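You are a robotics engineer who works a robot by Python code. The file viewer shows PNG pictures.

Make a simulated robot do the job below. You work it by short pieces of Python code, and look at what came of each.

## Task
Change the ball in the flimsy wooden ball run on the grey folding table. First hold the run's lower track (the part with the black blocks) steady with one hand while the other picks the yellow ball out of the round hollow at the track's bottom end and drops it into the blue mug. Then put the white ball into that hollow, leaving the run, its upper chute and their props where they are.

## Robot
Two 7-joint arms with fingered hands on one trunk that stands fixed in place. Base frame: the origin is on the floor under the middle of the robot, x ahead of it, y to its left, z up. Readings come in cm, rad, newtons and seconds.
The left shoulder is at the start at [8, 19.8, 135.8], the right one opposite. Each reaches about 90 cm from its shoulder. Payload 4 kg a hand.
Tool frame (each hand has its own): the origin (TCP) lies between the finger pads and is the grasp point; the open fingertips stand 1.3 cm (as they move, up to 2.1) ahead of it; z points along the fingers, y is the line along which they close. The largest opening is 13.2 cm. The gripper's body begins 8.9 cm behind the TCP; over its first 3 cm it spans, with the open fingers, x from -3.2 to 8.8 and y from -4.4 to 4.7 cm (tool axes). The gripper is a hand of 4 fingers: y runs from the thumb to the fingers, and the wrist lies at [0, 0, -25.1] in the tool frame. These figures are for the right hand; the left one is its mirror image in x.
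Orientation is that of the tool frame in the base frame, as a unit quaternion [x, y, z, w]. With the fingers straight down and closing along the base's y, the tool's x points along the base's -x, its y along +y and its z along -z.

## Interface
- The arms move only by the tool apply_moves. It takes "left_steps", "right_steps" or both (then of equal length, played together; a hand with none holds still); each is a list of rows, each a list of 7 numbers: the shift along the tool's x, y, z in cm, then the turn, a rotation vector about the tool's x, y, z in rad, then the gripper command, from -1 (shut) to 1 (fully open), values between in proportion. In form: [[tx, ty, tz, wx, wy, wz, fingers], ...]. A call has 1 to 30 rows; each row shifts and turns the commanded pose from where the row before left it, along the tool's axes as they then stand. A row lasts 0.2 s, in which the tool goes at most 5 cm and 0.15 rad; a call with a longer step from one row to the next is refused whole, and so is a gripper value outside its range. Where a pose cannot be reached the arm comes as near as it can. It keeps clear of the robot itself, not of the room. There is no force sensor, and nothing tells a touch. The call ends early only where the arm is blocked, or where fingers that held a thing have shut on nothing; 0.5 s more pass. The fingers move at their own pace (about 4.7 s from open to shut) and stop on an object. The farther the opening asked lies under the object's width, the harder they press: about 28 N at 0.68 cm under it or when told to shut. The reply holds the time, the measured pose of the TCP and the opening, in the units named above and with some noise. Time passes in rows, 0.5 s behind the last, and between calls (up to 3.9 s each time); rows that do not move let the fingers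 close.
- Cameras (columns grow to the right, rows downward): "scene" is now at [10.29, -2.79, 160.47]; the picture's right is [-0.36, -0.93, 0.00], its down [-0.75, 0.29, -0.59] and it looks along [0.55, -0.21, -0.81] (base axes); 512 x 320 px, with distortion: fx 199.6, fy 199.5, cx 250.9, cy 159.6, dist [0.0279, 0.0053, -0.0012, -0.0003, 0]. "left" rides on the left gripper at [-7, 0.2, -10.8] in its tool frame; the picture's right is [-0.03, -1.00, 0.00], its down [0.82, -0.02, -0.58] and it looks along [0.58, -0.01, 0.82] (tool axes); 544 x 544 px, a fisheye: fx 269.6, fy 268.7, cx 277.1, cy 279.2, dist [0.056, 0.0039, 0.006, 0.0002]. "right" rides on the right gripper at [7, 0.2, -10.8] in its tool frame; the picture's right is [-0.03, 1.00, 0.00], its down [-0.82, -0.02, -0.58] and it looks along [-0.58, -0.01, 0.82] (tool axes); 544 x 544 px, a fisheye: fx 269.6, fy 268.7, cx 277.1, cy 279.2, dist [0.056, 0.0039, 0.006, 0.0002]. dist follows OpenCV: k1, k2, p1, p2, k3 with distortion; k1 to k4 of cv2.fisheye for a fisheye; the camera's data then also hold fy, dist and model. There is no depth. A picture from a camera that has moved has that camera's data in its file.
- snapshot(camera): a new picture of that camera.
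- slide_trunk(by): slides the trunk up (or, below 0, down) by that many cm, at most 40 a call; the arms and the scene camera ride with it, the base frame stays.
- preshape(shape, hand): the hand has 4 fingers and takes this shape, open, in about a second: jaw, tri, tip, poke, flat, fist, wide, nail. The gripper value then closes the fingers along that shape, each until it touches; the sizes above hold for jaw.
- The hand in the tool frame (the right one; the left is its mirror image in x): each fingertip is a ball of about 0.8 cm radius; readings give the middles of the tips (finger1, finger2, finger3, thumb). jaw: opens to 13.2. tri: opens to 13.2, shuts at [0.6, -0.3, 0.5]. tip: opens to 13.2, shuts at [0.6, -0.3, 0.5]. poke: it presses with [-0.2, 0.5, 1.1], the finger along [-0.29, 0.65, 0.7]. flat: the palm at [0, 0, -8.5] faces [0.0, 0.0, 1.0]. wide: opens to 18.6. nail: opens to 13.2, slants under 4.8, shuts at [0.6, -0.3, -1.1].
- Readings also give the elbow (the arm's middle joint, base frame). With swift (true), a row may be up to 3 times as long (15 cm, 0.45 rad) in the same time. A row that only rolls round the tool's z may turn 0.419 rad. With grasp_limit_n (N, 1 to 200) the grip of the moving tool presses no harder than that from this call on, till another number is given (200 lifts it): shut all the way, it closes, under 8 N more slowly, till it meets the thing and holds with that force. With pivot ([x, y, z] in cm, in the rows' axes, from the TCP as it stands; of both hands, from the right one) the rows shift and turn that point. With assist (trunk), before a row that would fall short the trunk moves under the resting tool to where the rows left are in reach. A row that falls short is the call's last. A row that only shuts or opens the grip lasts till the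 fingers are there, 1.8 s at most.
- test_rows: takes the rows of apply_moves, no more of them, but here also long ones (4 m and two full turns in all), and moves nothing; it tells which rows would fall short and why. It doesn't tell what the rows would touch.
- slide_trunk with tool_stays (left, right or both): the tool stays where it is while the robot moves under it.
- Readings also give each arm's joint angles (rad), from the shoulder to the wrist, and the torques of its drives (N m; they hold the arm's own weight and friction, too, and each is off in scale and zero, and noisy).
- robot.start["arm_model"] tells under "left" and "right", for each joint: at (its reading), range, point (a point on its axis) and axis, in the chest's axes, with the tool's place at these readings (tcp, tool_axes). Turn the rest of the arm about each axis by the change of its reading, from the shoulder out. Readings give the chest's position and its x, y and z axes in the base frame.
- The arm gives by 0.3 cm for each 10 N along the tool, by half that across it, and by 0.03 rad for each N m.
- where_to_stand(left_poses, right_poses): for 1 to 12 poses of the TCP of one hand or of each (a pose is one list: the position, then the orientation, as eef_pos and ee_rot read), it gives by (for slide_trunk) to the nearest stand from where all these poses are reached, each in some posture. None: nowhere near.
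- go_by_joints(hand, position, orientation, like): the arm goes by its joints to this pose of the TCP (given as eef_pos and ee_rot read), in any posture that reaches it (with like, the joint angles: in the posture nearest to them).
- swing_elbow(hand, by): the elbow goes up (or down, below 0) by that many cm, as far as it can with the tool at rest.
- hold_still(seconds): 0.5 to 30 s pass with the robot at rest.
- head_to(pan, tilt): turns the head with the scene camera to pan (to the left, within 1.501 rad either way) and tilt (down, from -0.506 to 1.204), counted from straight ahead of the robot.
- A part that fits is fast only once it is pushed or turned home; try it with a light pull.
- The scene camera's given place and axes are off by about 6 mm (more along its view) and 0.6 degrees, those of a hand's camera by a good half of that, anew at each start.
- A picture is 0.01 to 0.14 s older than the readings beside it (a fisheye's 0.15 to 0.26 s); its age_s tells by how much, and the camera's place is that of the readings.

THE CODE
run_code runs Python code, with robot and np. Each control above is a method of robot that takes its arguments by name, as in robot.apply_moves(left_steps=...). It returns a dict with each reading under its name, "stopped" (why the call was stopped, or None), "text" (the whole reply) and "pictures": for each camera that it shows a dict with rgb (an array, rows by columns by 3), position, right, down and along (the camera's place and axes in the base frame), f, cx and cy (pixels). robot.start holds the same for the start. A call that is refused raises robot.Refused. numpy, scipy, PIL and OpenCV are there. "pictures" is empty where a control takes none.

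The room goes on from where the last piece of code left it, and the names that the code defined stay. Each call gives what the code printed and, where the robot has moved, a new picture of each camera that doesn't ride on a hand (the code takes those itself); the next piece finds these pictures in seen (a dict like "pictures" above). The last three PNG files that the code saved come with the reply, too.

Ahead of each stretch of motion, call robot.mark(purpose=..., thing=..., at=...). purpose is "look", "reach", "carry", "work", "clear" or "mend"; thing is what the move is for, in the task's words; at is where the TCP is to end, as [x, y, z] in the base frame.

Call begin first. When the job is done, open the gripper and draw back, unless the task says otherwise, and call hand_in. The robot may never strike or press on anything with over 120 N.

Request:
begin()

```text
The code runs in /workdir/runs/start0.
t: 0.0
left_eef_pos: [36.88, 12.04, 99.17]
left_ee_rot: [0.0, 1.0, 0.0, 0.0]
left_opening: 13.19
left_shape: jaw
left_fingertips: [[-1.83, 7.36, 0.54], [1.85, 7.45, 0.48], [1.81, -7.42, 0.52], [-1.8, -7.4, 0.54]]
left_joint angles: [-0.262, -0.855, 1.555, 1.33, 1.951, 2.747, -2.499]
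left_joint torques: [0.62, 3.95, 10.97, 5.78, 0.09, -0.04, -0.07]
left_elbow: [8.82, 19.66, 114.21]
right_eef_pos: [34.99, -17.01, 101.73]
right_ee_rot: [0.001, 1.0, 0.0, 0.0]
right_opening: 13.19
right_shape: jaw
right_fingertips: [[1.79, 7.44, 0.51], [-1.78, 7.34, 0.48], [-1.83, -7.38, 0.53], [1.85, -7.41, 0.49]]
right_joint angles: [-0.105, -1.031, 1.66, 1.431, 1.847, 2.861, 0.38]
right_joint torques: [-0.97, 3.55, 10.38, 7.11, 0.01, -0.17, 0.03]
right_elbow: [6.16, -19.88, 115.85]
trunk travel left (down, up): [-76.7, 7.3]
chest position: [0.22, -0.01, 135.84]
chest axes: [[1.0, 0.0, -0.0008], [0.0, 1.0, 0.0001], [0.0008, -0.0001, 1.0]]
head pan, tilt: [-0.37, 0.939]
at 0 s; pictures: scene
```

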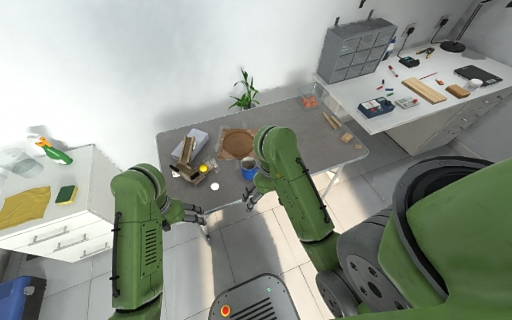

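```python
from PIL import Image
import cv2
def save(rgb,name,box=None,s=1):
    im=Image.fromarray(np.asarray(rgb).astype(np.uint8))
    if box: im=im.crop(box)
    if s!=1: im=im.resize((int(im.width*s),int(im.height*s)),Image.BICUBIC)
    im.save(name)
print(robot.start.keys())
p=robot.start['pictures']['scene']
print({k:v for k,v in p.items() if k!='rgb'})
save(p['rgb'],'s0.png',(150,100,300,220),7)
L=robot.snapshot(camera='left');R=robot.snapshot(camera='right')
print(L.keys()); print(L['text'])
save(L['pictures']['left']['rgb'],'l0.png',s=2)
save(R['pictures']['right']['rgb'],'r0.png',s=2)
print({k:v for k,v in L['pictures']['left'].items() if k!='rgb'})
print(robot.start['arm_model'])
```

```text
dict_keys(['stopped', 'text', 't', 'left_eef_pos', 'left_ee_rot', 'left_opening', 'left_shape', 'left_fingertips', 'left_joint angles', 'left_joint torques', 'left_elbow', 'right_eef_pos', 'right_ee_rot', 'right_opening', 'right_shape', 'right_fingertips', 'right_joint angles', 'right_joint torques', 'right_elbow', 'trunk travel left (down, up)', 'chest position', 'chest axes', 'head pan, tilt', 'pictures', 'arm_model'])
{'position': array([ 10.29,  -2.79, 160.47]), 'right': array([-3.612e-01, -9.325e-01,  2.000e-04]), 'down': array([-0.753 ,  0.2916, -0.5898]), 'along': array([ 0.5499, -0.2132, -0.8075]), 'f': 199.6, 'cx': 250.9, 'cy': 159.6, 'fy': 199.5, 'dist': array([ 0.0279,  0.0053, -0.0012, -0.0003,  0.    ]), 'model': 'radial', 'age_s': 0.035}
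dict_keys(['stopped', 'text', 'taken', 'pictures'])
taken
{'position': array([ 44.04,  12.2 , 110.01]), 'right': array([ 0.0262, -0.9997,  0.001 ]), 'down': array([-0.8149, -0.0208,  0.5792]), 'along': array([-0.579 , -0.0159, -0.8151]), 'f': 269.6, 'cx': 277.1, 'cy': 279.2, 'fy': 268.7, 'dist': array([0.056 , 0.0039, 0.006 , 0.0002]), 'model': 'fisheye', 'age_s': 0.192}
{'left': {'at': [-0.26162, -0.85451, 1.55422, 1.32907, 1.95058, 2.7475, -2.50018], 'range': [[-1.8675, 1.8675], [-1.15192, 2.16421], [-0.45379, 1.65806], [0.03491, 2.56563], [-2.86234, 2.86234], [-2.86234, 2.86234], [-3.00197, 3.00197]], 'point': [[7.88, 19.77, 10.02], [7.89, 19.77, 0.02], [-4.34, 23.04, -11.02], [8.78, 19.53, -21.54], [18.78, 16.85, -20.44], [36.75, 12.04, -11.25], [36.75, 12.04, -18.25]], 'axis': [[-0.0008, 0.0001, 1.0], [-0.2586, -0.966, -0.0001], [-0.2586, -0.966, -0.0001], [-0.2586, -0.966, -0.0001], [-0.8661, 0.2319, -0.4429], [-0.6942, 0.5181, 0.4996], [-0.0008, 0.0001, 1.0]], 'slides': [False, False, False, False, False, False, False], 'tcp': [36.77, 12.04, -36.39], 'tool_axes': [[-1.0, -0.0001, -0.0008], [-0.0001, 1.0, -0.0001], [0.0008, -0.0001, -1.0]]}, 'right': {'at': [-0.10455, -1.03097, 1.65998, 1.43187, 1.84708, 2.86007, 0.38083], 'range': [[-1.8675, 1.8675], [-1.15192, 2.16421], [-0.45379, 1.65806], [0.03491, 2.56563], [-2.86234, 2.86234], [-2.86234, 2.86234], [-3.00197, 3.00197]], 'point': [[7.88, -19.74, 10.03], [7.89, -19.74, 0.02], [-6.43, -21.24, -8.62], [6.3, -19.91, -20.07], [16.56, -18.83, -18.64], [34.75, -16.92, -8.86], [34.76, -16.92, -15.86]], 'axis': [[0.0008, -0.0001, -1.0], [0.1044, -0.9945, 0.0002], [0.1044, -0.9945, 0.0002], [0.1044, -0.9945, 0.0002], [0.8771, 0.0922, 0.4714], [0.8047, 0.3218, -0.499], [0.0015, 0.0, -1.0]], 'slides': [False, False, False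, False, False, False, False], 'tcp': [34.79, -16.92, -34.0], 'tool_axes': [[-1.0, 0.0001, -0.0015], [0.0001, 1.0, 0.0], [0.0015, 0.0, -1.0]]}}
at 0 s; pictures: s0.png, l0.png, r0.png
```

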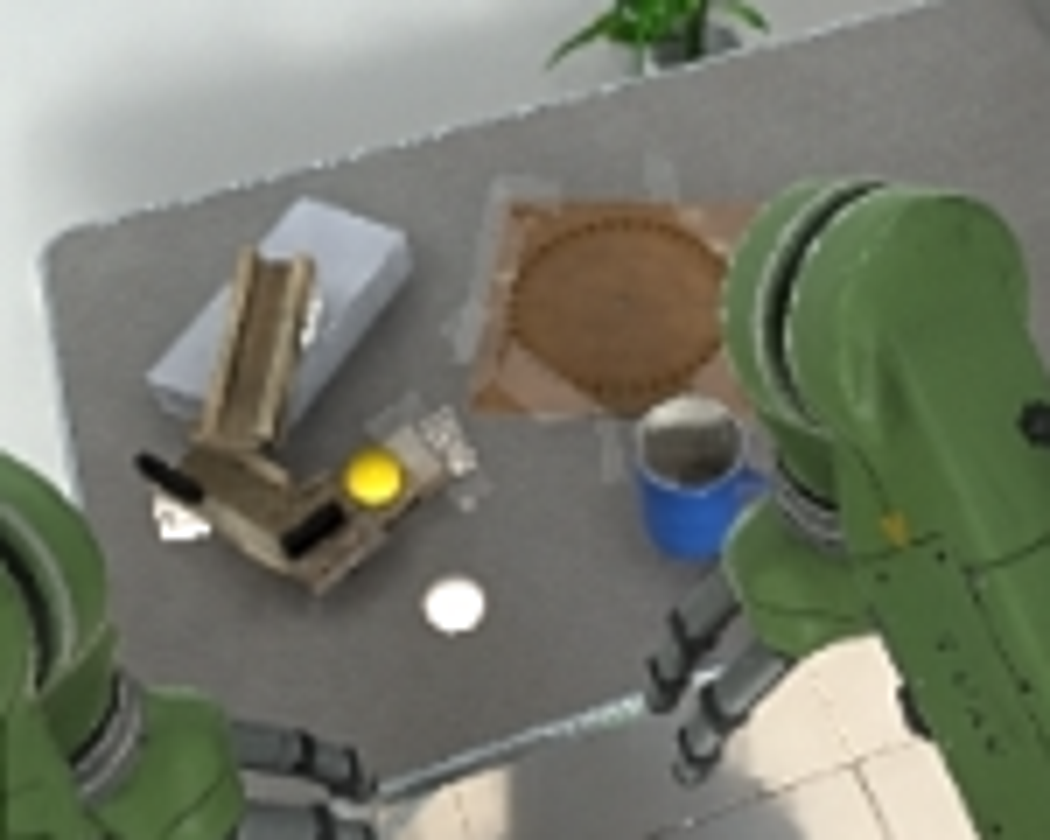

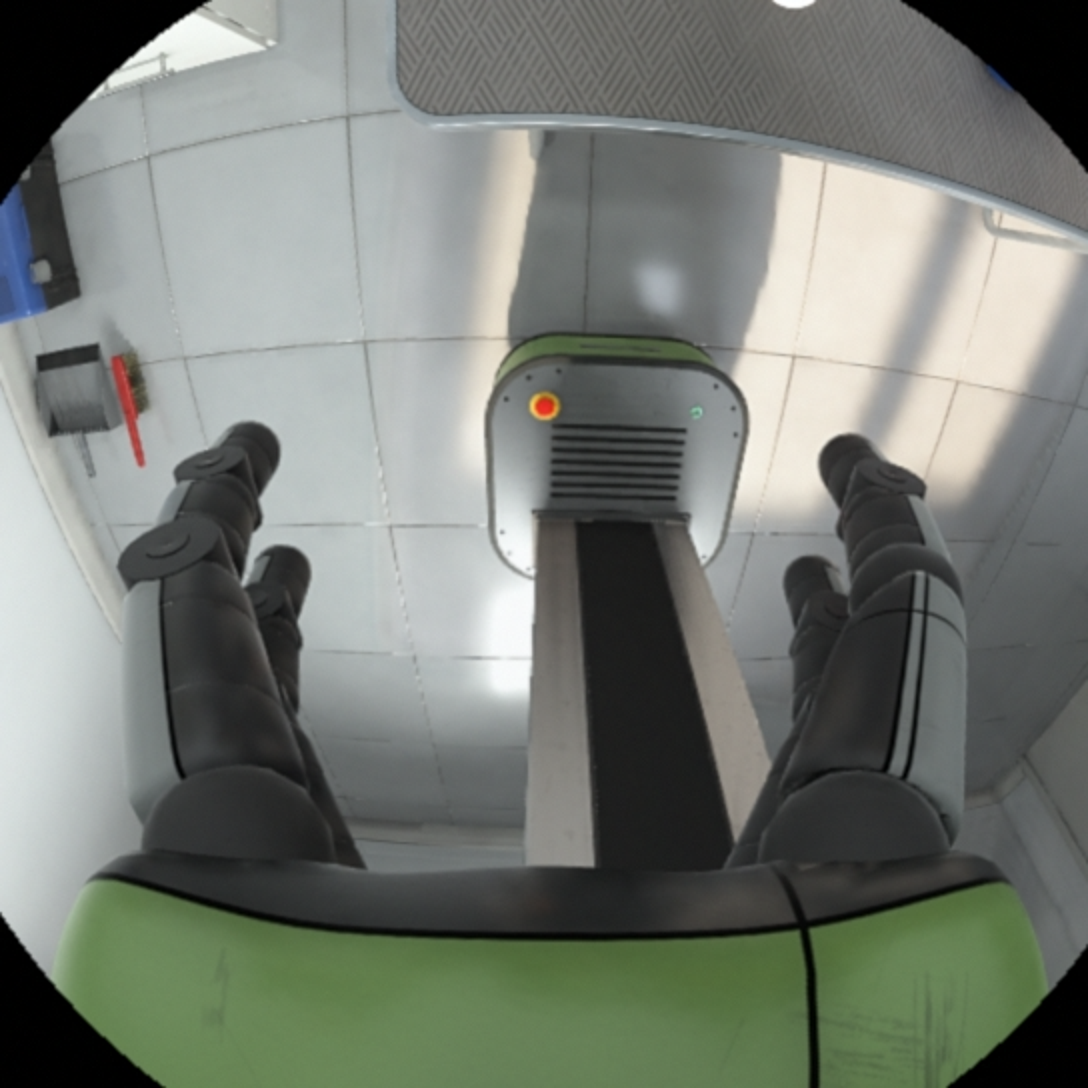

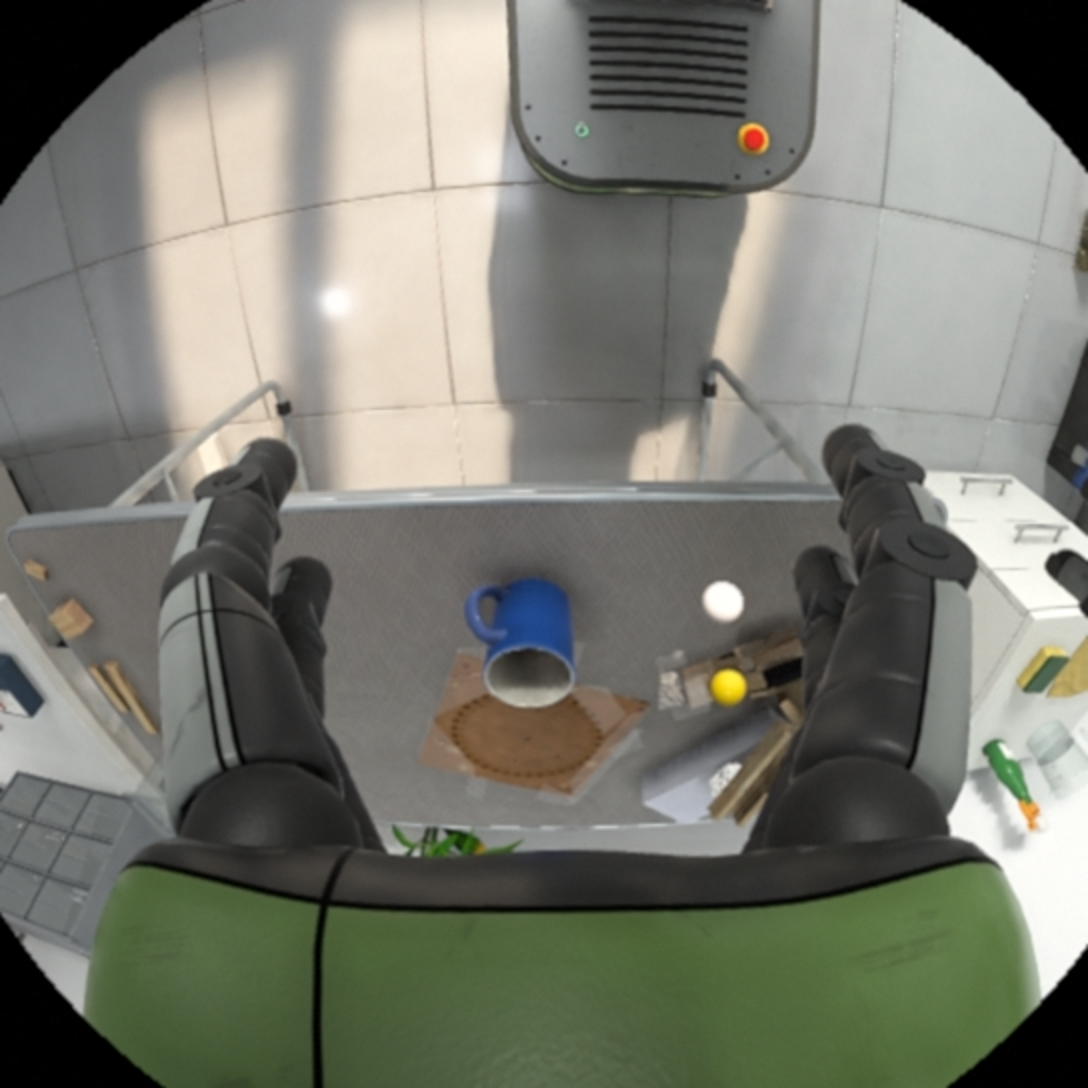

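```python
from scipy.spatial.transform import Rotation as Rot
np.set_printoptions(precision=2,suppress=True)
def K(p): return np.array([[p['f'],0,p['cx']],[0,p.get('fy',p['f']),p['cy']],[0,0,1.]])
def RM(p): return np.array([p['right'],p['down'],p['along']],float).T
def ray(p,u,v):
    pt=np.array([[[u,v]]],float)
    if p['model']=='fisheye':
        x=(u-p['cx'])/p['f'];y=(v-p['cy'])/p['fy'];td=np.hypot(x,y);k=p['dist'];t=td
        for i in range(30):
            f=t*(1+k[0]*t**2+k[1]*t**4+k[2]*t**6+k[3]*t**8)-td
            t-=f/(1+3*k[0]*t**2+5*k[1]*t**4+7*k[2]*t**6+9*k[3]*t**8)
        d=np.array([np.sin(t)*x/max(td,1e-9),np.sin(t)*y/max(td,1e-9),np.cos(t)])
    else:
        n=cv2.undistortPoints(pt,K(p),np.array(p['dist']))[0,0]; d=np.array([n[0],n[1],1]); d/=np.linalg.norm(d)
    return np.array(p['position'],float),RM(p)@d
def proj(p,P):
    P=np.atleast_2d(np.array(P,float)); c=(P-p['position'])@RM(p)
    if p['model']=='fisheye':
        r=np.hypot(c[:,0],c[:,1]);t=np.arctan2(r,c[:,2]);k=p['dist'];td=t*(1+k[0]*t**2+k[1]*t**4+k[2]*t**6+k[3]*t**8)
        return np.stack([p['cx']+p['f']*td*c[:,0]/np.maximum(r,1e-9),p['cy']+p['fy']*td*c[:,1]/np.maximum(r,1e-9)],1)
    return cv2.projectPoints(c,np.zeros(3),np.zeros(3),K(p),np.array(p['dist']))[0][:,0]
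def tri(*obs):
    A=np.zeros((3,3));b=np.zeros(3);rs=[ray(*o) for o in obs]
    for o,d in rs:
        M=np.eye(3)-np.outer(d,d);A+=M;b+=M@o
    X=np.linalg.solve(A,b)
    return X,np.array([np.linalg.norm(np.cross(X-o,d)) for o,d in rs])
def onz(p,u,v,z):
    o,d=ray(p,u,v);return o+d*(z-o[2])/d[2]
from PIL import ImageDraw
def zoom(p,name,box,s,grid=10,pts=None,rgb=None):
    im=Image.fromarray(np.asarray(p['rgb'] if rgb is None else rgb).astype(np.uint8)).crop(box)
    im=im.resize((int(im.width*s),int(im.height*s)),Image.BICUBIC);d=ImageDraw.Draw(im)
    for u in range((box[0]//grid+1)*grid,box[2],grid):
        x=(u+.5-box[0])*s;d.line([x,0,x,8],fill='red');d.text((x+2,8),str(u),fill='red')
    for v in range((box[1]//grid+1)*grid,box[3],grid):
        y=(v+.5-box[1])*s;d.line([0,y,8,y],fill='red');d.text((9,y-4),str(v),fill='red')
    if pts is not None:
        for q in proj(p,pts):
            x=(q[0]+.5-box[0])*s;y=(q[1]+.5-box[1])*s;d.ellipse([x-3,y-3,x+3,y+3],outline='cyan')
    im.save(name)
def avg(cam,n=8):
    ps=[robot.snapshot(camera=cam)['pictures'][cam] for i in range(n)]
    q=dict(ps[-1]);q['rgb']=np.mean([np.asarray(a['rgb'],float) for a in ps],0)
    for k in ['position','right','down','along']: q[k]=np.mean([a[k] for a in ps],0)
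    return q
S0=avg('scene');R0=avg('right');L0=avg('left')
zoom(S0,'s0.png',(160,120,230,200),14)
zoom(R0,'r0.png',(310,275,430,425),8)
def blob(p,box,f):
    im=np.asarray(p['rgb'],float)[box[1]:box[3],box[0]:box[2]];m=f(im[...,0],im[...,1],im[...,2]);v,u=np.nonzero(m)
    return u.mean()+box[0],v.mean()+box[1],np.sqrt(len(u)/np.pi)
yel=lambda r,g,b:(r>140)&(g>110)&(b<g*0.5)
wh=lambda r,g,b:(r>190)&(g>185)&(b>175)
a=blob(S0,(195,160,212,176),yel);b=blob(R0,(350,330,380,360),yel);print(a,b,tri((S0,*a[:2]),(R0,*b[:2])))
a=blob(S0,(207,179,223,194),wh);b=blob(R0,(345,285,378,316),wh);print(a,b,tri((S0,*a[:2]),(R0,*b[:2])))
print('mug',tri((S0,150+691/7-.5,100+443/7-.5),(R0,529/2-.5,677/2-.5)))
```

```text
(np.float64(203.02173913043478), np.float64(168.0), np.float64(3.826519928662906)) (np.float64(364.06410256410254), np.float64(342.6965811965812), np.float64(8.63044108762739)) (array([70.33, -0.2 , 77.04]), array([0.58, 0.58]))
(np.float64(214.5531914893617), np.float64(185.93617021276594), np.float64(3.8678889139475245)) (np.float64(361.3046594982079), np.float64(299.8637992831541), np.float64(9.423823971471327)) (array([58.06, -3.05, 77.7 ]), array([0.48, 0.48]))
mug (array([ 61.12, -20.45,  83.17]), array([0.92, 0.92]))
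at 0 s; pictures: s0.png, r0.png
```

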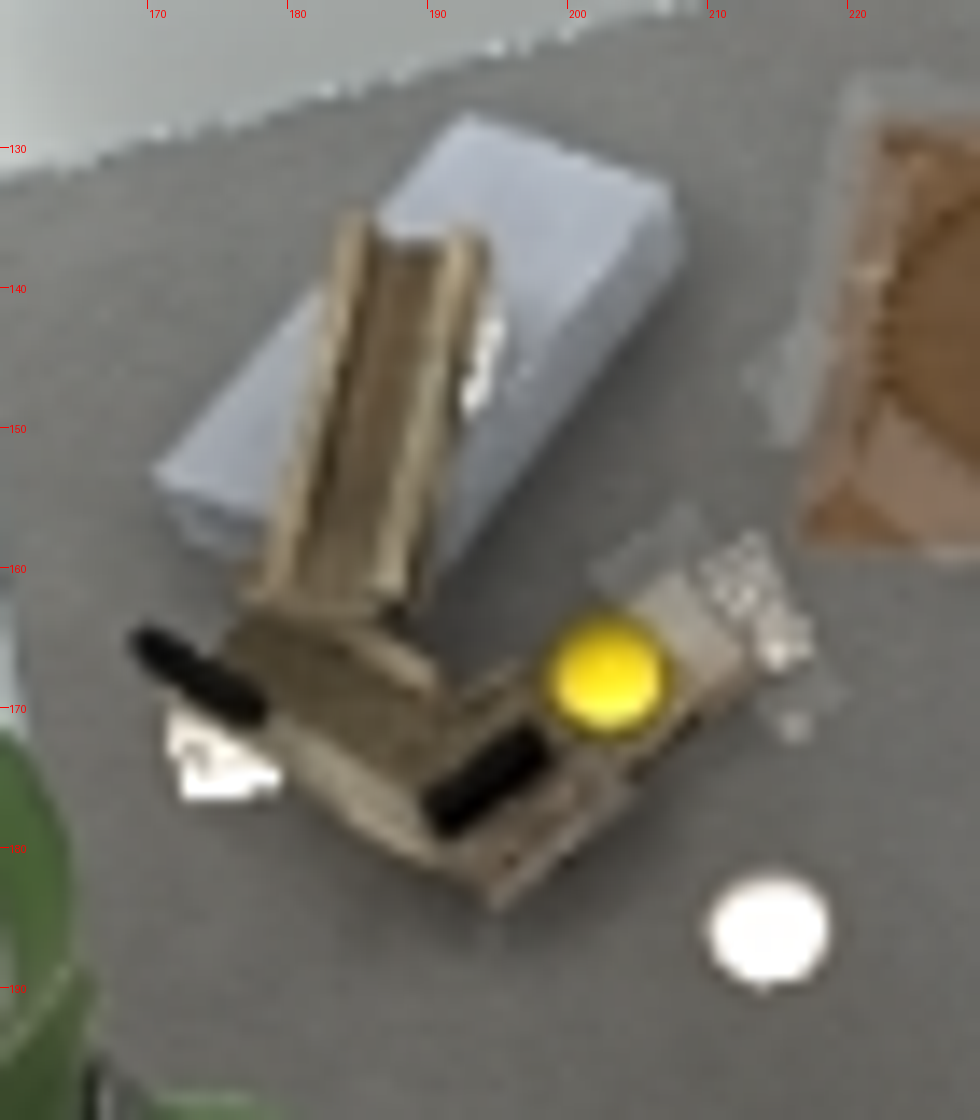

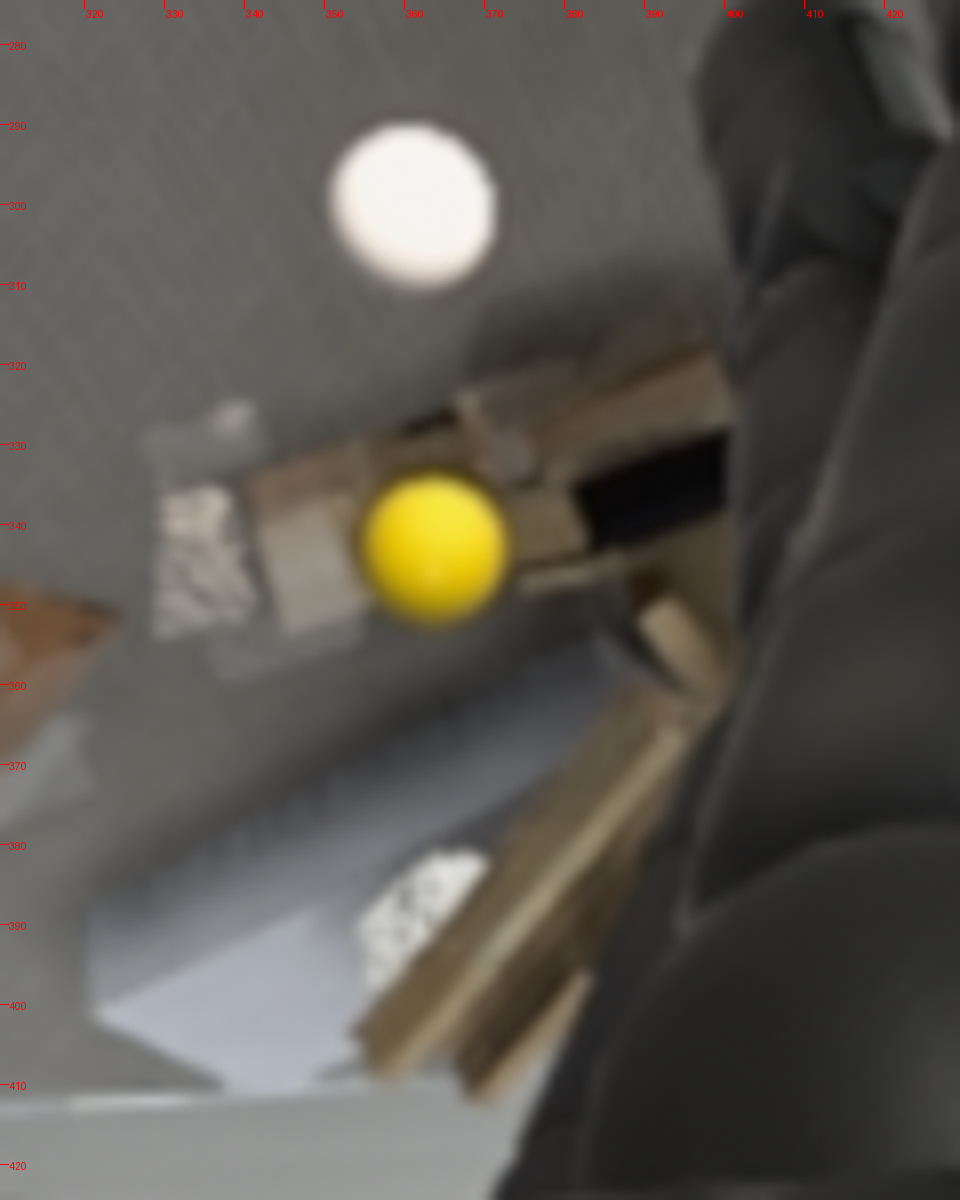

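```python
def sz(x,y): return (160+x/14-.5,120+y/14-.5)
def rz(x,y): return (310+x/8-.5,275+y/8-.5)
for n,a,b in [('box corner top',(668,190),(95,1015)),('chute top r',(470,232),(385,1080)),('chute top l',(355,212),(485,1100)),('chute low r',(388,590),(675,740)),('black1 right top',(535,738),(592,545)),('end far',(680,572),(285,630)),('end near',(745,650),(258,520)),('board corner',(800,545),(120,625))]:
    print(n,tri((S0,*sz(*a)),(R0,*rz(*b))))
for n,a,z in [('black1 l',(435,812),80),('black2 a',(140,635),82),('black2 b',(258,705),82),('corner',(497,905),77),('rail a',(270,735),79),('rail b',(430,860),78)]:
    print(n,onz(S0,*sz(*a),z))
for u,v in [(300,505),(500,500),(800,497)]: print('edge R',[onz(R0,u/2,v/2,z) for z in (72,75)])
for u,v in [(440,117),(700,127),(900,170),(1050,222),(397,50)]: print('edge L',[onz(L0,u/2,v/2,z) for z in (72,75)])
def frame(z,y):
    z=np.array(z,float);z/=np.linalg.norm(z);y=np.array(y,float);y-=z*(y@z);y/=np.linalg.norm(y);return Rot.from_matrix(np.stack([np.cross(y,z),y,z],1))
def zdir(tilt,az):
    t=np.radians(tilt);a=np.radians(az);return np.array([np.sin(t)*np.cos(a),np.sin(t)*np.sin(a),-np.cos(t)])
def hd(az): a=np.radians(az);return np.array([np.cos(a),np.sin(a),0])
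def pose(p,r): return [float(x) for x in list(p)+list(r.as_quat())]
for tilt in (0,10,20,30,40):
    print(tilt,robot.where_to_stand(right_poses=[pose([70.3,0,77],frame(zdir(tilt,30),hd(120)))])['text'],'|',robot.where_to_stand(left_poses=[pose([67,10,78],frame(zdir(tilt,-30),hd(60)))])['text'])
```

```text
box corner top (array([91.94, -7.57, 78.12]), array([0.78, 0.78]))
chute top r (array([86.78,  0.02, 83.79]), array([0.72, 0.72]))
chute top l (array([89.58,  3.82, 83.45]), array([0.75, 0.75]))
chute low r (array([73.42,  5.91, 81.58]), array([0.56, 0.56]))
black1 right top (array([66.84,  2.46, 80.11]), array([0.36, 0.36]))
end far (array([74.6 , -3.58, 76.2 ]), array([0.71, 0.71]))
end near (array([70.43, -4.9 , 75.93]), array([0.79, 0.79]))
board corner (array([74.74, -8.07, 75.59]), array([0.69, 0.69]))
black1 l [65.59  6.   80.  ]
black2 a [74.79 13.69 82.  ]
black2 b [70.48 10.44 82.  ]
corner [63.25  5.09 77.  ]
rail a [71.39 10.77 79.  ]
rail b [65.15  6.74 78.  ]
edge R [array([ 50.2 , -40.54,  72.  ]), array([ 48.56, -38.77,  75.  ])]
edge R [array([ 50.51, -21.93,  72.  ]), array([ 48.85, -21.54,  75.  ])]
edge R [array([50.54,  4.92, 72.  ]), array([48.88,  3.32, 75.  ])]
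edge L [array([50.81, 19.49, 72.  ]), array([50.28, 18.91, 75.  ])]
edge L [array([50.78,  3.13, 72.  ]), array([50.25,  3.85, 75.  ])]
edge L [array([ 50.64, -11.54,  72.  ]), array([50.12, -9.67, 75.  ])]
edge L [array([ 50.55, -26.63,  72.  ]), array([ 50.04, -23.57,  75.  ])]
edge L [array([55.44, 22.18, 72.  ]), array([54.54, 21.39, 75.  ])]
0 by: None | by: -30.0
10 by: -30.0 | by: -30.0
20 by: -30.0 | by: -30.0
30 by: -30.0 | by: -20.0
40 by: -30.0 | by: -20.0
at 0 s; pictures: scene
```

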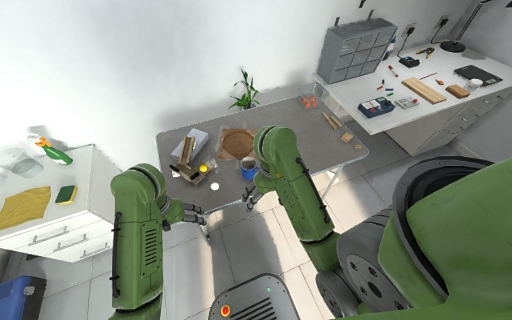

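```python
AM=robot.start['arm_model']
def fk(hand,q,chest):
    m=AM[hand];T=np.eye(4);pts=[]
    for i in range(7):
        a=np.array(m['axis'][i]);p=np.array(m['point'][i]);pts.append((T@np.r_[p,1])[:3]+chest)
        Rr=Rot.from_rotvec(a/np.linalg.norm(a)*(q[i]-m['at'][i])).as_matrix();Ti=np.eye(4);Ti[:3,:3]=Rr;Ti[:3,3]=p-Rr@p;T=T@Ti
    return (T@np.r_[m['tcp'],1])[:3]+chest,Rot.from_matrix(T[:3,:3]@np.array(m['tool_axes']).T),np.array(pts)
from scipy.optimize import least_squares
def ik(hand,p,r,q0,chest):
    rg=np.array(AM[hand]['range']);q0=np.clip(q0,rg[:,0]+1e-3,rg[:,1]-1e-3)
    def f(q):
        P,Rr,_=fk(hand,q,chest);return np.r_[P-p,(Rr*r.inv()).as_rotvec()*30,0.05*(q-q0)]
    s=least_squares(f,q0,bounds=(rg[:,0],rg[:,1]));return s.x,np.linalg.norm(s.fun[:6])
st=robot.start
cmd={h:[np.array(st[h+'_eef_pos'],float),Rot.from_quat(st[h+'_ee_rot'])] for h in ('left','right')}
grip={'left':1.,'right':1.}
def interp(a,b,s): return [a[0]+(b[0]-a[0])*s, Rot.from_rotvec((b[1]*a[1].inv()).as_rotvec()*s)*a[1]]
def rows_from(start,poses,gs):
    out=[];p,r=start
    for (P,Rr),g in zip(poses,gs):
        out.append([float(x) for x in list(r.inv().apply(P-p))+list((r.inv()*Rr).as_rotvec())+[g]]);p,r=P,Rr
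    return out
def ease(n): 
    t=np.arange(1,n+1)/n;return (1-np.cos(np.pi*t))/2
def follow(hand,seq,q,n=8):
    for a,b in zip(seq[:-1],seq[1:]):
        w=0
        for s in np.arange(1,n+1)/n:
            P,Rr=interp(a,b,s);ch=np.array([0.2,0,a[2]+(b[2]-a[2])*s]);q,e=ik(hand,P,Rr,q,ch);w=max(w,e)
        print(hand,b[0],'err',round(w,2),'q',q,'elbow',fk(hand,q,ch)[2][3],'j6',fk(hand,q,ch)[2][5])
A=np.array
for zc in (112,108):
  follow('left',[cmd['left']+[135.8],[A([62,14,95.]),frame(zdir(20,-10),hd(120)),135.8],[A([62,14,95.]),frame(zdir(20,-10),hd(120)),zc],[A([73.5,12.5,79.]),frame(zdir(20,-10),hd(125)),zc]],A(st['left_joint angles']))
  follow('right',[cmd['right']+[135.8],[A([60,-8,96.]),frame(zdir(22,35),hd(120)),135.8],[A([60,-8,96.]),frame(zdir(22,35),hd(120)),zc],[A([71.5,0,75.5]),frame(zdir(22,35),hd(125)),zc]],A(st['right_joint angles']))
```

```text
left [62. 14. 95.] err 0.0 q [-0.09  0.08  0.74  1.14  2.52  1.98 -1.63] elbow [ 24.09  18.26 110.26] j6 [ 53.53  15.49 118.62]
left [62. 14. 95.] err 0.0 q [-0.09  0.28  1.32  0.75  2.06  2.66 -2.08] elbow [29.29 17.77 99.88] j6 [ 53.53  15.49 118.62]
left [73.5 12.5 79. ] err 0.0 q [-0.1   0.66  0.53  0.71  2.56  1.9  -1.49] elbow [35.2  17.01 95.92] j6 [ 65.03  13.99 102.62]
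right [60. -8. 96.] err 0.0 q [-0.14  0.02  0.82  1.14  2.65  2.    0.56] elbow [ 23.16 -17.58 110.45] j6 [ 52.28 -13.4  119.31]
right [60. -8. 96.] err 0.0 q [-0.14  0.24  1.38  0.73  2.2   2.68  0.16] elbow [ 28.46 -16.82 100.21] j6 [ 52.28 -13.4  119.31]
right [71.5  0.  75.5] err 0.0 q [-0.25  0.65  0.5   0.65  2.74  1.74  0.68] elbow [ 34.24 -13.01  95.17] j6 [63.78 -5.4  98.81]
left [62. 14. 95.] err 0.0 q [-0.09  0.08  0.74  1.14  2.52  1.98 -1.63] elbow [ 24.09  18.26 110.26] j6 [ 53.53  15.49 118.62]
left [62. 14. 95.] err 0.0 q [-0.09  0.37  1.4   0.6   2.    2.73 -2.14] elbow [29.78 17.72 99.26] j6 [ 53.53  15.49 118.62]
left [73.5 12.5 79. ] err 0.0 q [-0.1   0.69  0.59  0.7   2.5   2.   -1.55] elbow [35.78 16.96 93.71] j6 [ 65.03  13.99 102.62]
right [60. -8. 96.] err 0.0 q [-0.14  0.02  0.82  1.14  2.65  2.    0.56] elbow [ 23.16 -17.58 110.45] j6 [ 52.28 -13.4  119.31]
right [60. -8. 96.] err 0.0 q [-0.14  0.34  1.47  0.58  2.14  2.75  0.1 ] elbow [ 28.94 -16.75  99.61] j6 [ 52.28 -13.4  119.31]
right [71.5  0.  75.5] err 0.0 q [-0.25  0.66  0.57  0.65  2.69  1.85  0.64] elbow [ 34.63 -12.91  92.68] j6 [63.78 -5.4  98.81]
at 0 s; pictures: none, as the robot has not moved
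```

```python
last={}
def report(r):
    last.update(r)
    print('stopped:',r['stopped'],'t',r.get('t'))
    for h in ('left','right'):
        if h+'_eef_pos' in r:
            print(h,A(r[h+'_eef_pos']),'err',A(r[h+'_eef_pos'])-cmd[h][0],'rot',np.round(np.degrees((Rot.from_quat(r[h+'_ee_rot'])*cmd[h][1].inv()).as_rotvec()),1),'open',r[h+'_opening'],'q',A(r[h+'_joint angles']),'tq',A(r[h+'_joint torques']))
def play(paths,test=False,**kw):
    args={h+'_steps':rows_from(cmd[h],ps,gs) for h,(ps,gs) in paths.items()}
    if test: 
        t=robot.test_rows(**args);print(t['text']);return t
    r=robot.apply_moves(**args,**kw)
    for h,(ps,gs) in paths.items(): cmd[h]=list(ps[-1]);grip[h]=gs[-1]
    report(r);return r
def line(h,p,r,n,g=None):
    return [interp(cmd[h],[A(p,float),cmd[h][1] if r is None else r],s) for s in ease(n)],[grip[h] if g is None else g]*n
paths={'left':line('left',[67,15,91],frame(zdir(20,-10),hd(122)),14),'right':line('right',[65,-7,91],frame(zdir(22,35),hd(120)),14)}
t=play(paths,test=True)
```

```text
every row is in reach
left fingertips at the last pose, as now bent (base frame): [[65.2, 22.2, 89.5], [62.2, 20.4, 88.6], [69.1, 7.7, 91.8], [72.1, 9.5, 92.8]]
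right fingertips at the last pose, as now bent (base frame): [[59.8, -1.2, 90.1], [62.7, 0.4, 91.4], [70.2, -12.3, 91.0], [67.4, -13.9, 89.7]]
at 0 s; pictures: scene
```

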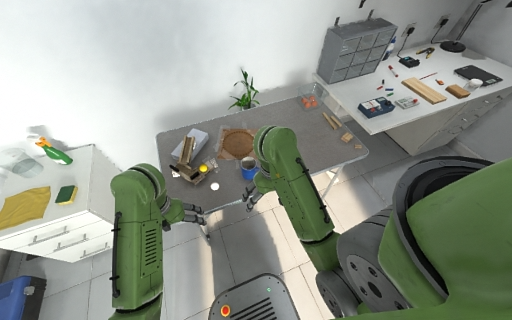

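```python
robot.mark(purpose='reach',thing="the run's lower track (left hand) and the yellow ball (right hand)",at=[67,15,91])
r=play(paths)
r=robot.slide_trunk(by=-24,tool_stays='both');report(r);print(r['chest position'])
S1=avg('scene');R1=avg('right');L1=avg('left')
save(L1['rgb'],'l1.png',s=2);save(R1['rgb'],'r1.png',s=2)
```

```text
stopped: None t 4.0
left [66.98 15.1  91.24] err [-0.02  0.1   0.24] rot [ 0.1  0.  -0.1] open 13.19 q [-0.07  0.28  0.6   0.93  2.63  1.76 -1.52] tq [ 0.61 15.04 11.99  6.15  0.12 -0.32 -0.06]
right [64.77 -6.82 91.01] err [-0.23  0.18  0.01] rot [-0.1  0.   0.2] open 13.19 q [-0.15  0.21  0.66  0.93  2.77  1.75  0.66] tq [-1.02 14.95 12.2   7.86  0.14 -0.25 -0.01]
stopped: None t 9.0
left [66.97 14.89 91.29] err [-0.03 -0.11  0.29] rot [ 0.2  0.2 -0.1] open 13.19 q [-0.07  0.35  0.71  1.03  2.42  2.16 -1.72] tq [ 0.69 15.15 12.28  5.95  0.11 -0.27 -0.07]
right [64.8  -6.91 91.21] err [-0.2   0.09  0.21] rot [-0.1  0.   0.2] open 13.19 q [-0.15  0.29  0.74  1.06  2.55  2.17  0.49] tq [-1.45 15.98 12.01  7.4   0.14 -0.31  0.01]
[0.34, 0.09, 124.1]
at 9 s; pictures: scene, l1.png, r1.png
```

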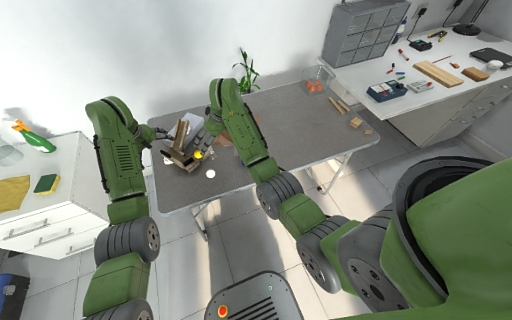

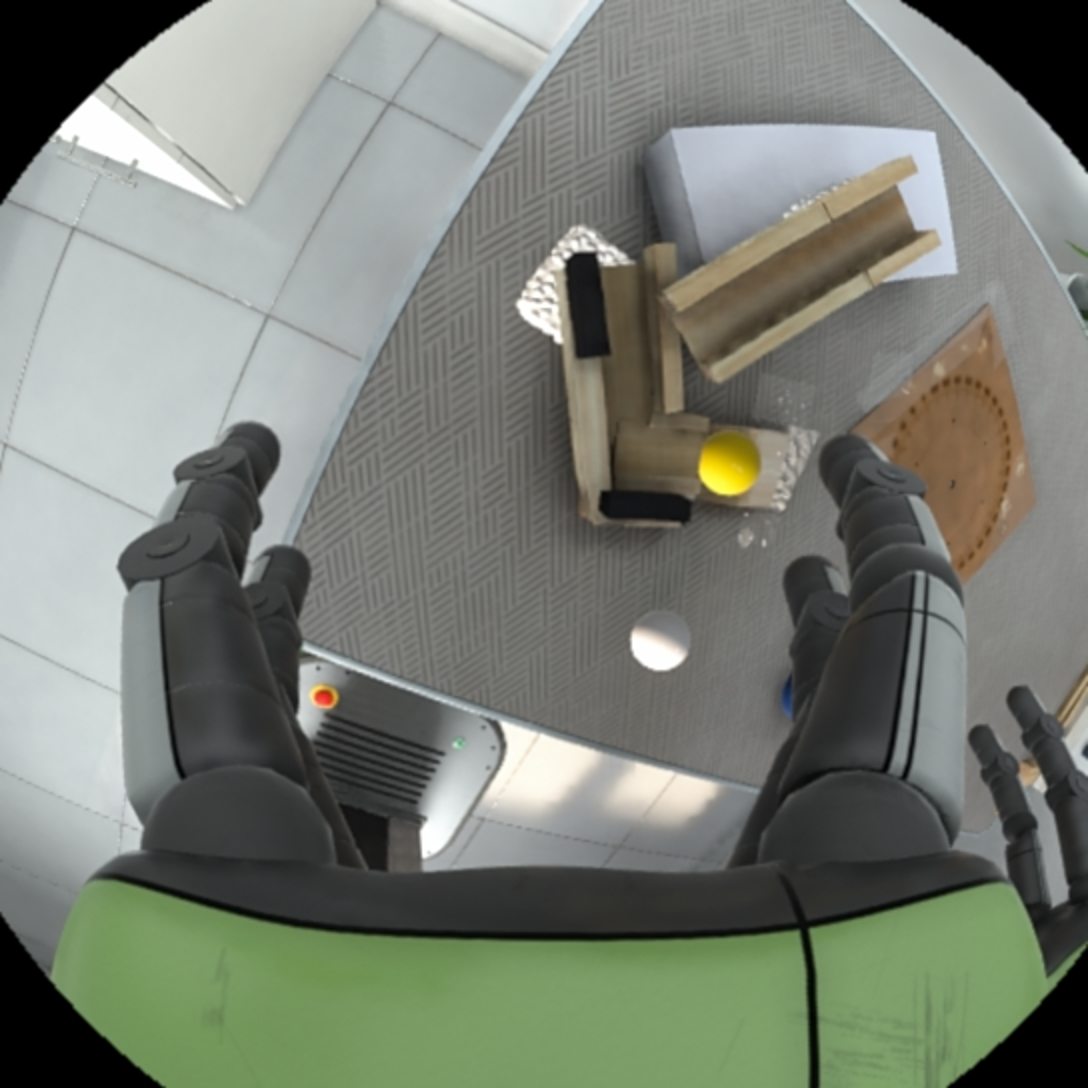

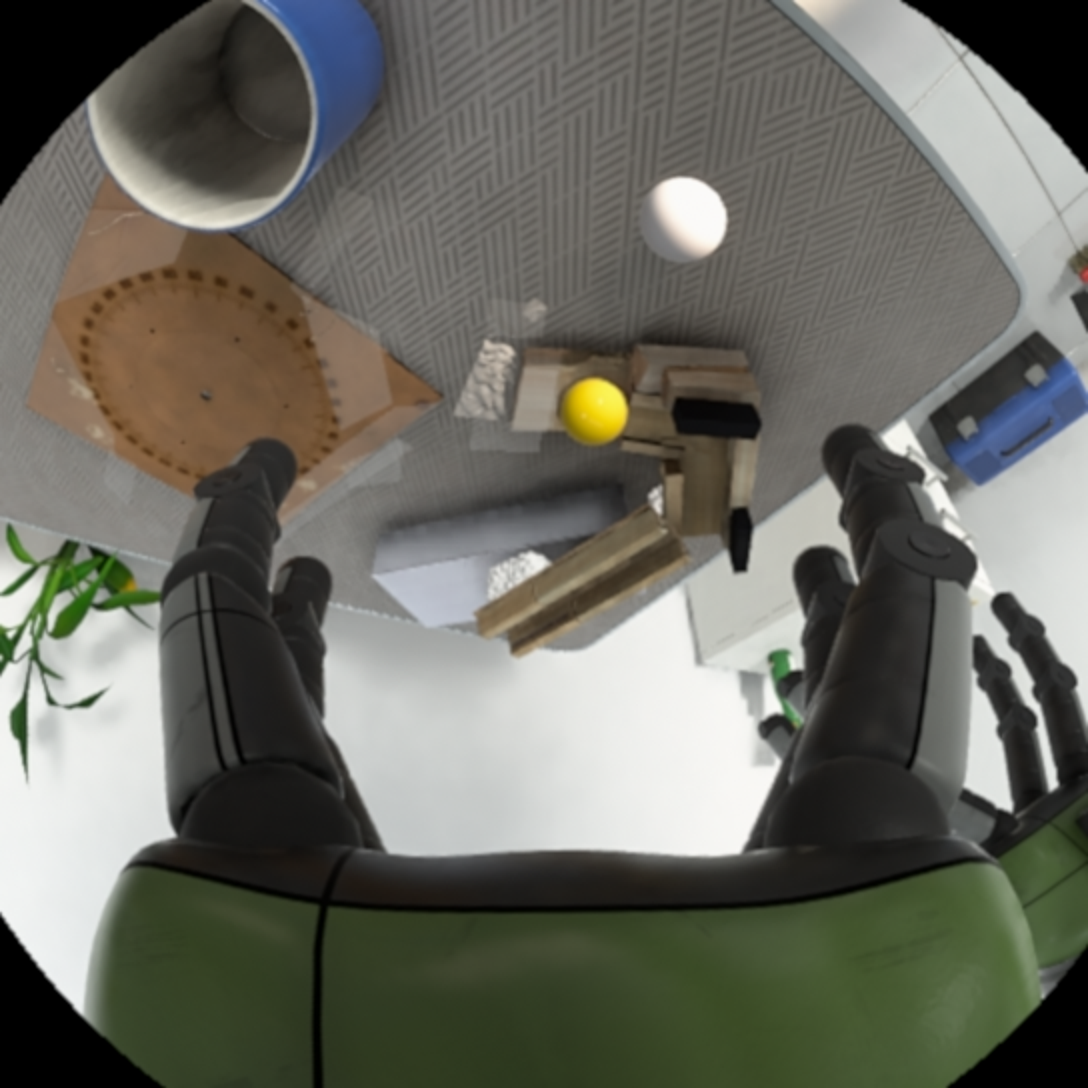

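```python
print(r['text'])
zoom(L1,'l1.png',(250,100,420,280),6)
zoom(R1,'r1.png',(220,150,400,330),6)
zoom(S1,'s1.png',(145,105,235,190),11)
```

```text
t: 9.0
left_eef_pos: [66.97, 14.89, 91.29]
left_ee_rot: [-0.256, 0.951, -0.072, 0.156]
left_opening: 13.19
left_shape: jaw
left_fingertips: [[-1.83, 7.36, 0.54], [1.85, 7.45, 0.48], [1.81, -7.42, 0.52], [-1.8, -7.4, 0.54]]
left_joint angles: [-0.065, 0.346, 0.709, 1.035, 2.423, 2.164, -1.723]
left_joint torques: [0.69, 15.15, 12.28, 5.95, 0.11, -0.27, -0.07]
left_elbow: [30.01, 18.28, 103.35]
right_eef_pos: [64.8, -6.91, 91.21]
right_ee_rot: [-0.259, 0.947, 0.064, 0.179]
right_opening: 13.19
right_shape: jaw
right_fingertips: [[1.79, 7.44, 0.51], [-1.78, 7.34, 0.48], [-1.83, -7.38, 0.53], [1.85, -7.41, 0.49]]
right_joint angles: [-0.154, 0.291, 0.744, 1.059, 2.552, 2.168, 0.492]
right_joint torques: [-1.45, 15.98, 12.01, 7.4, 0.14, -0.31, 0.01]
right_elbow: [28.92, -16.51, 102.53]
right hand out of reach, approached as far as the arm can: row 1
trunk travel left (down, up): [-65.0, 19.0]
chest position: [0.34, 0.09, 124.1]
chest axes: [[1.0, 0.0, -0.0031], [0.0, 1.0, -0.0001], [0.0031, 0.0001, 1.0]]
head pan, tilt: [-0.37, 0.939]
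at 9 s; pictures: l1.png, r1.png, s1.png
```

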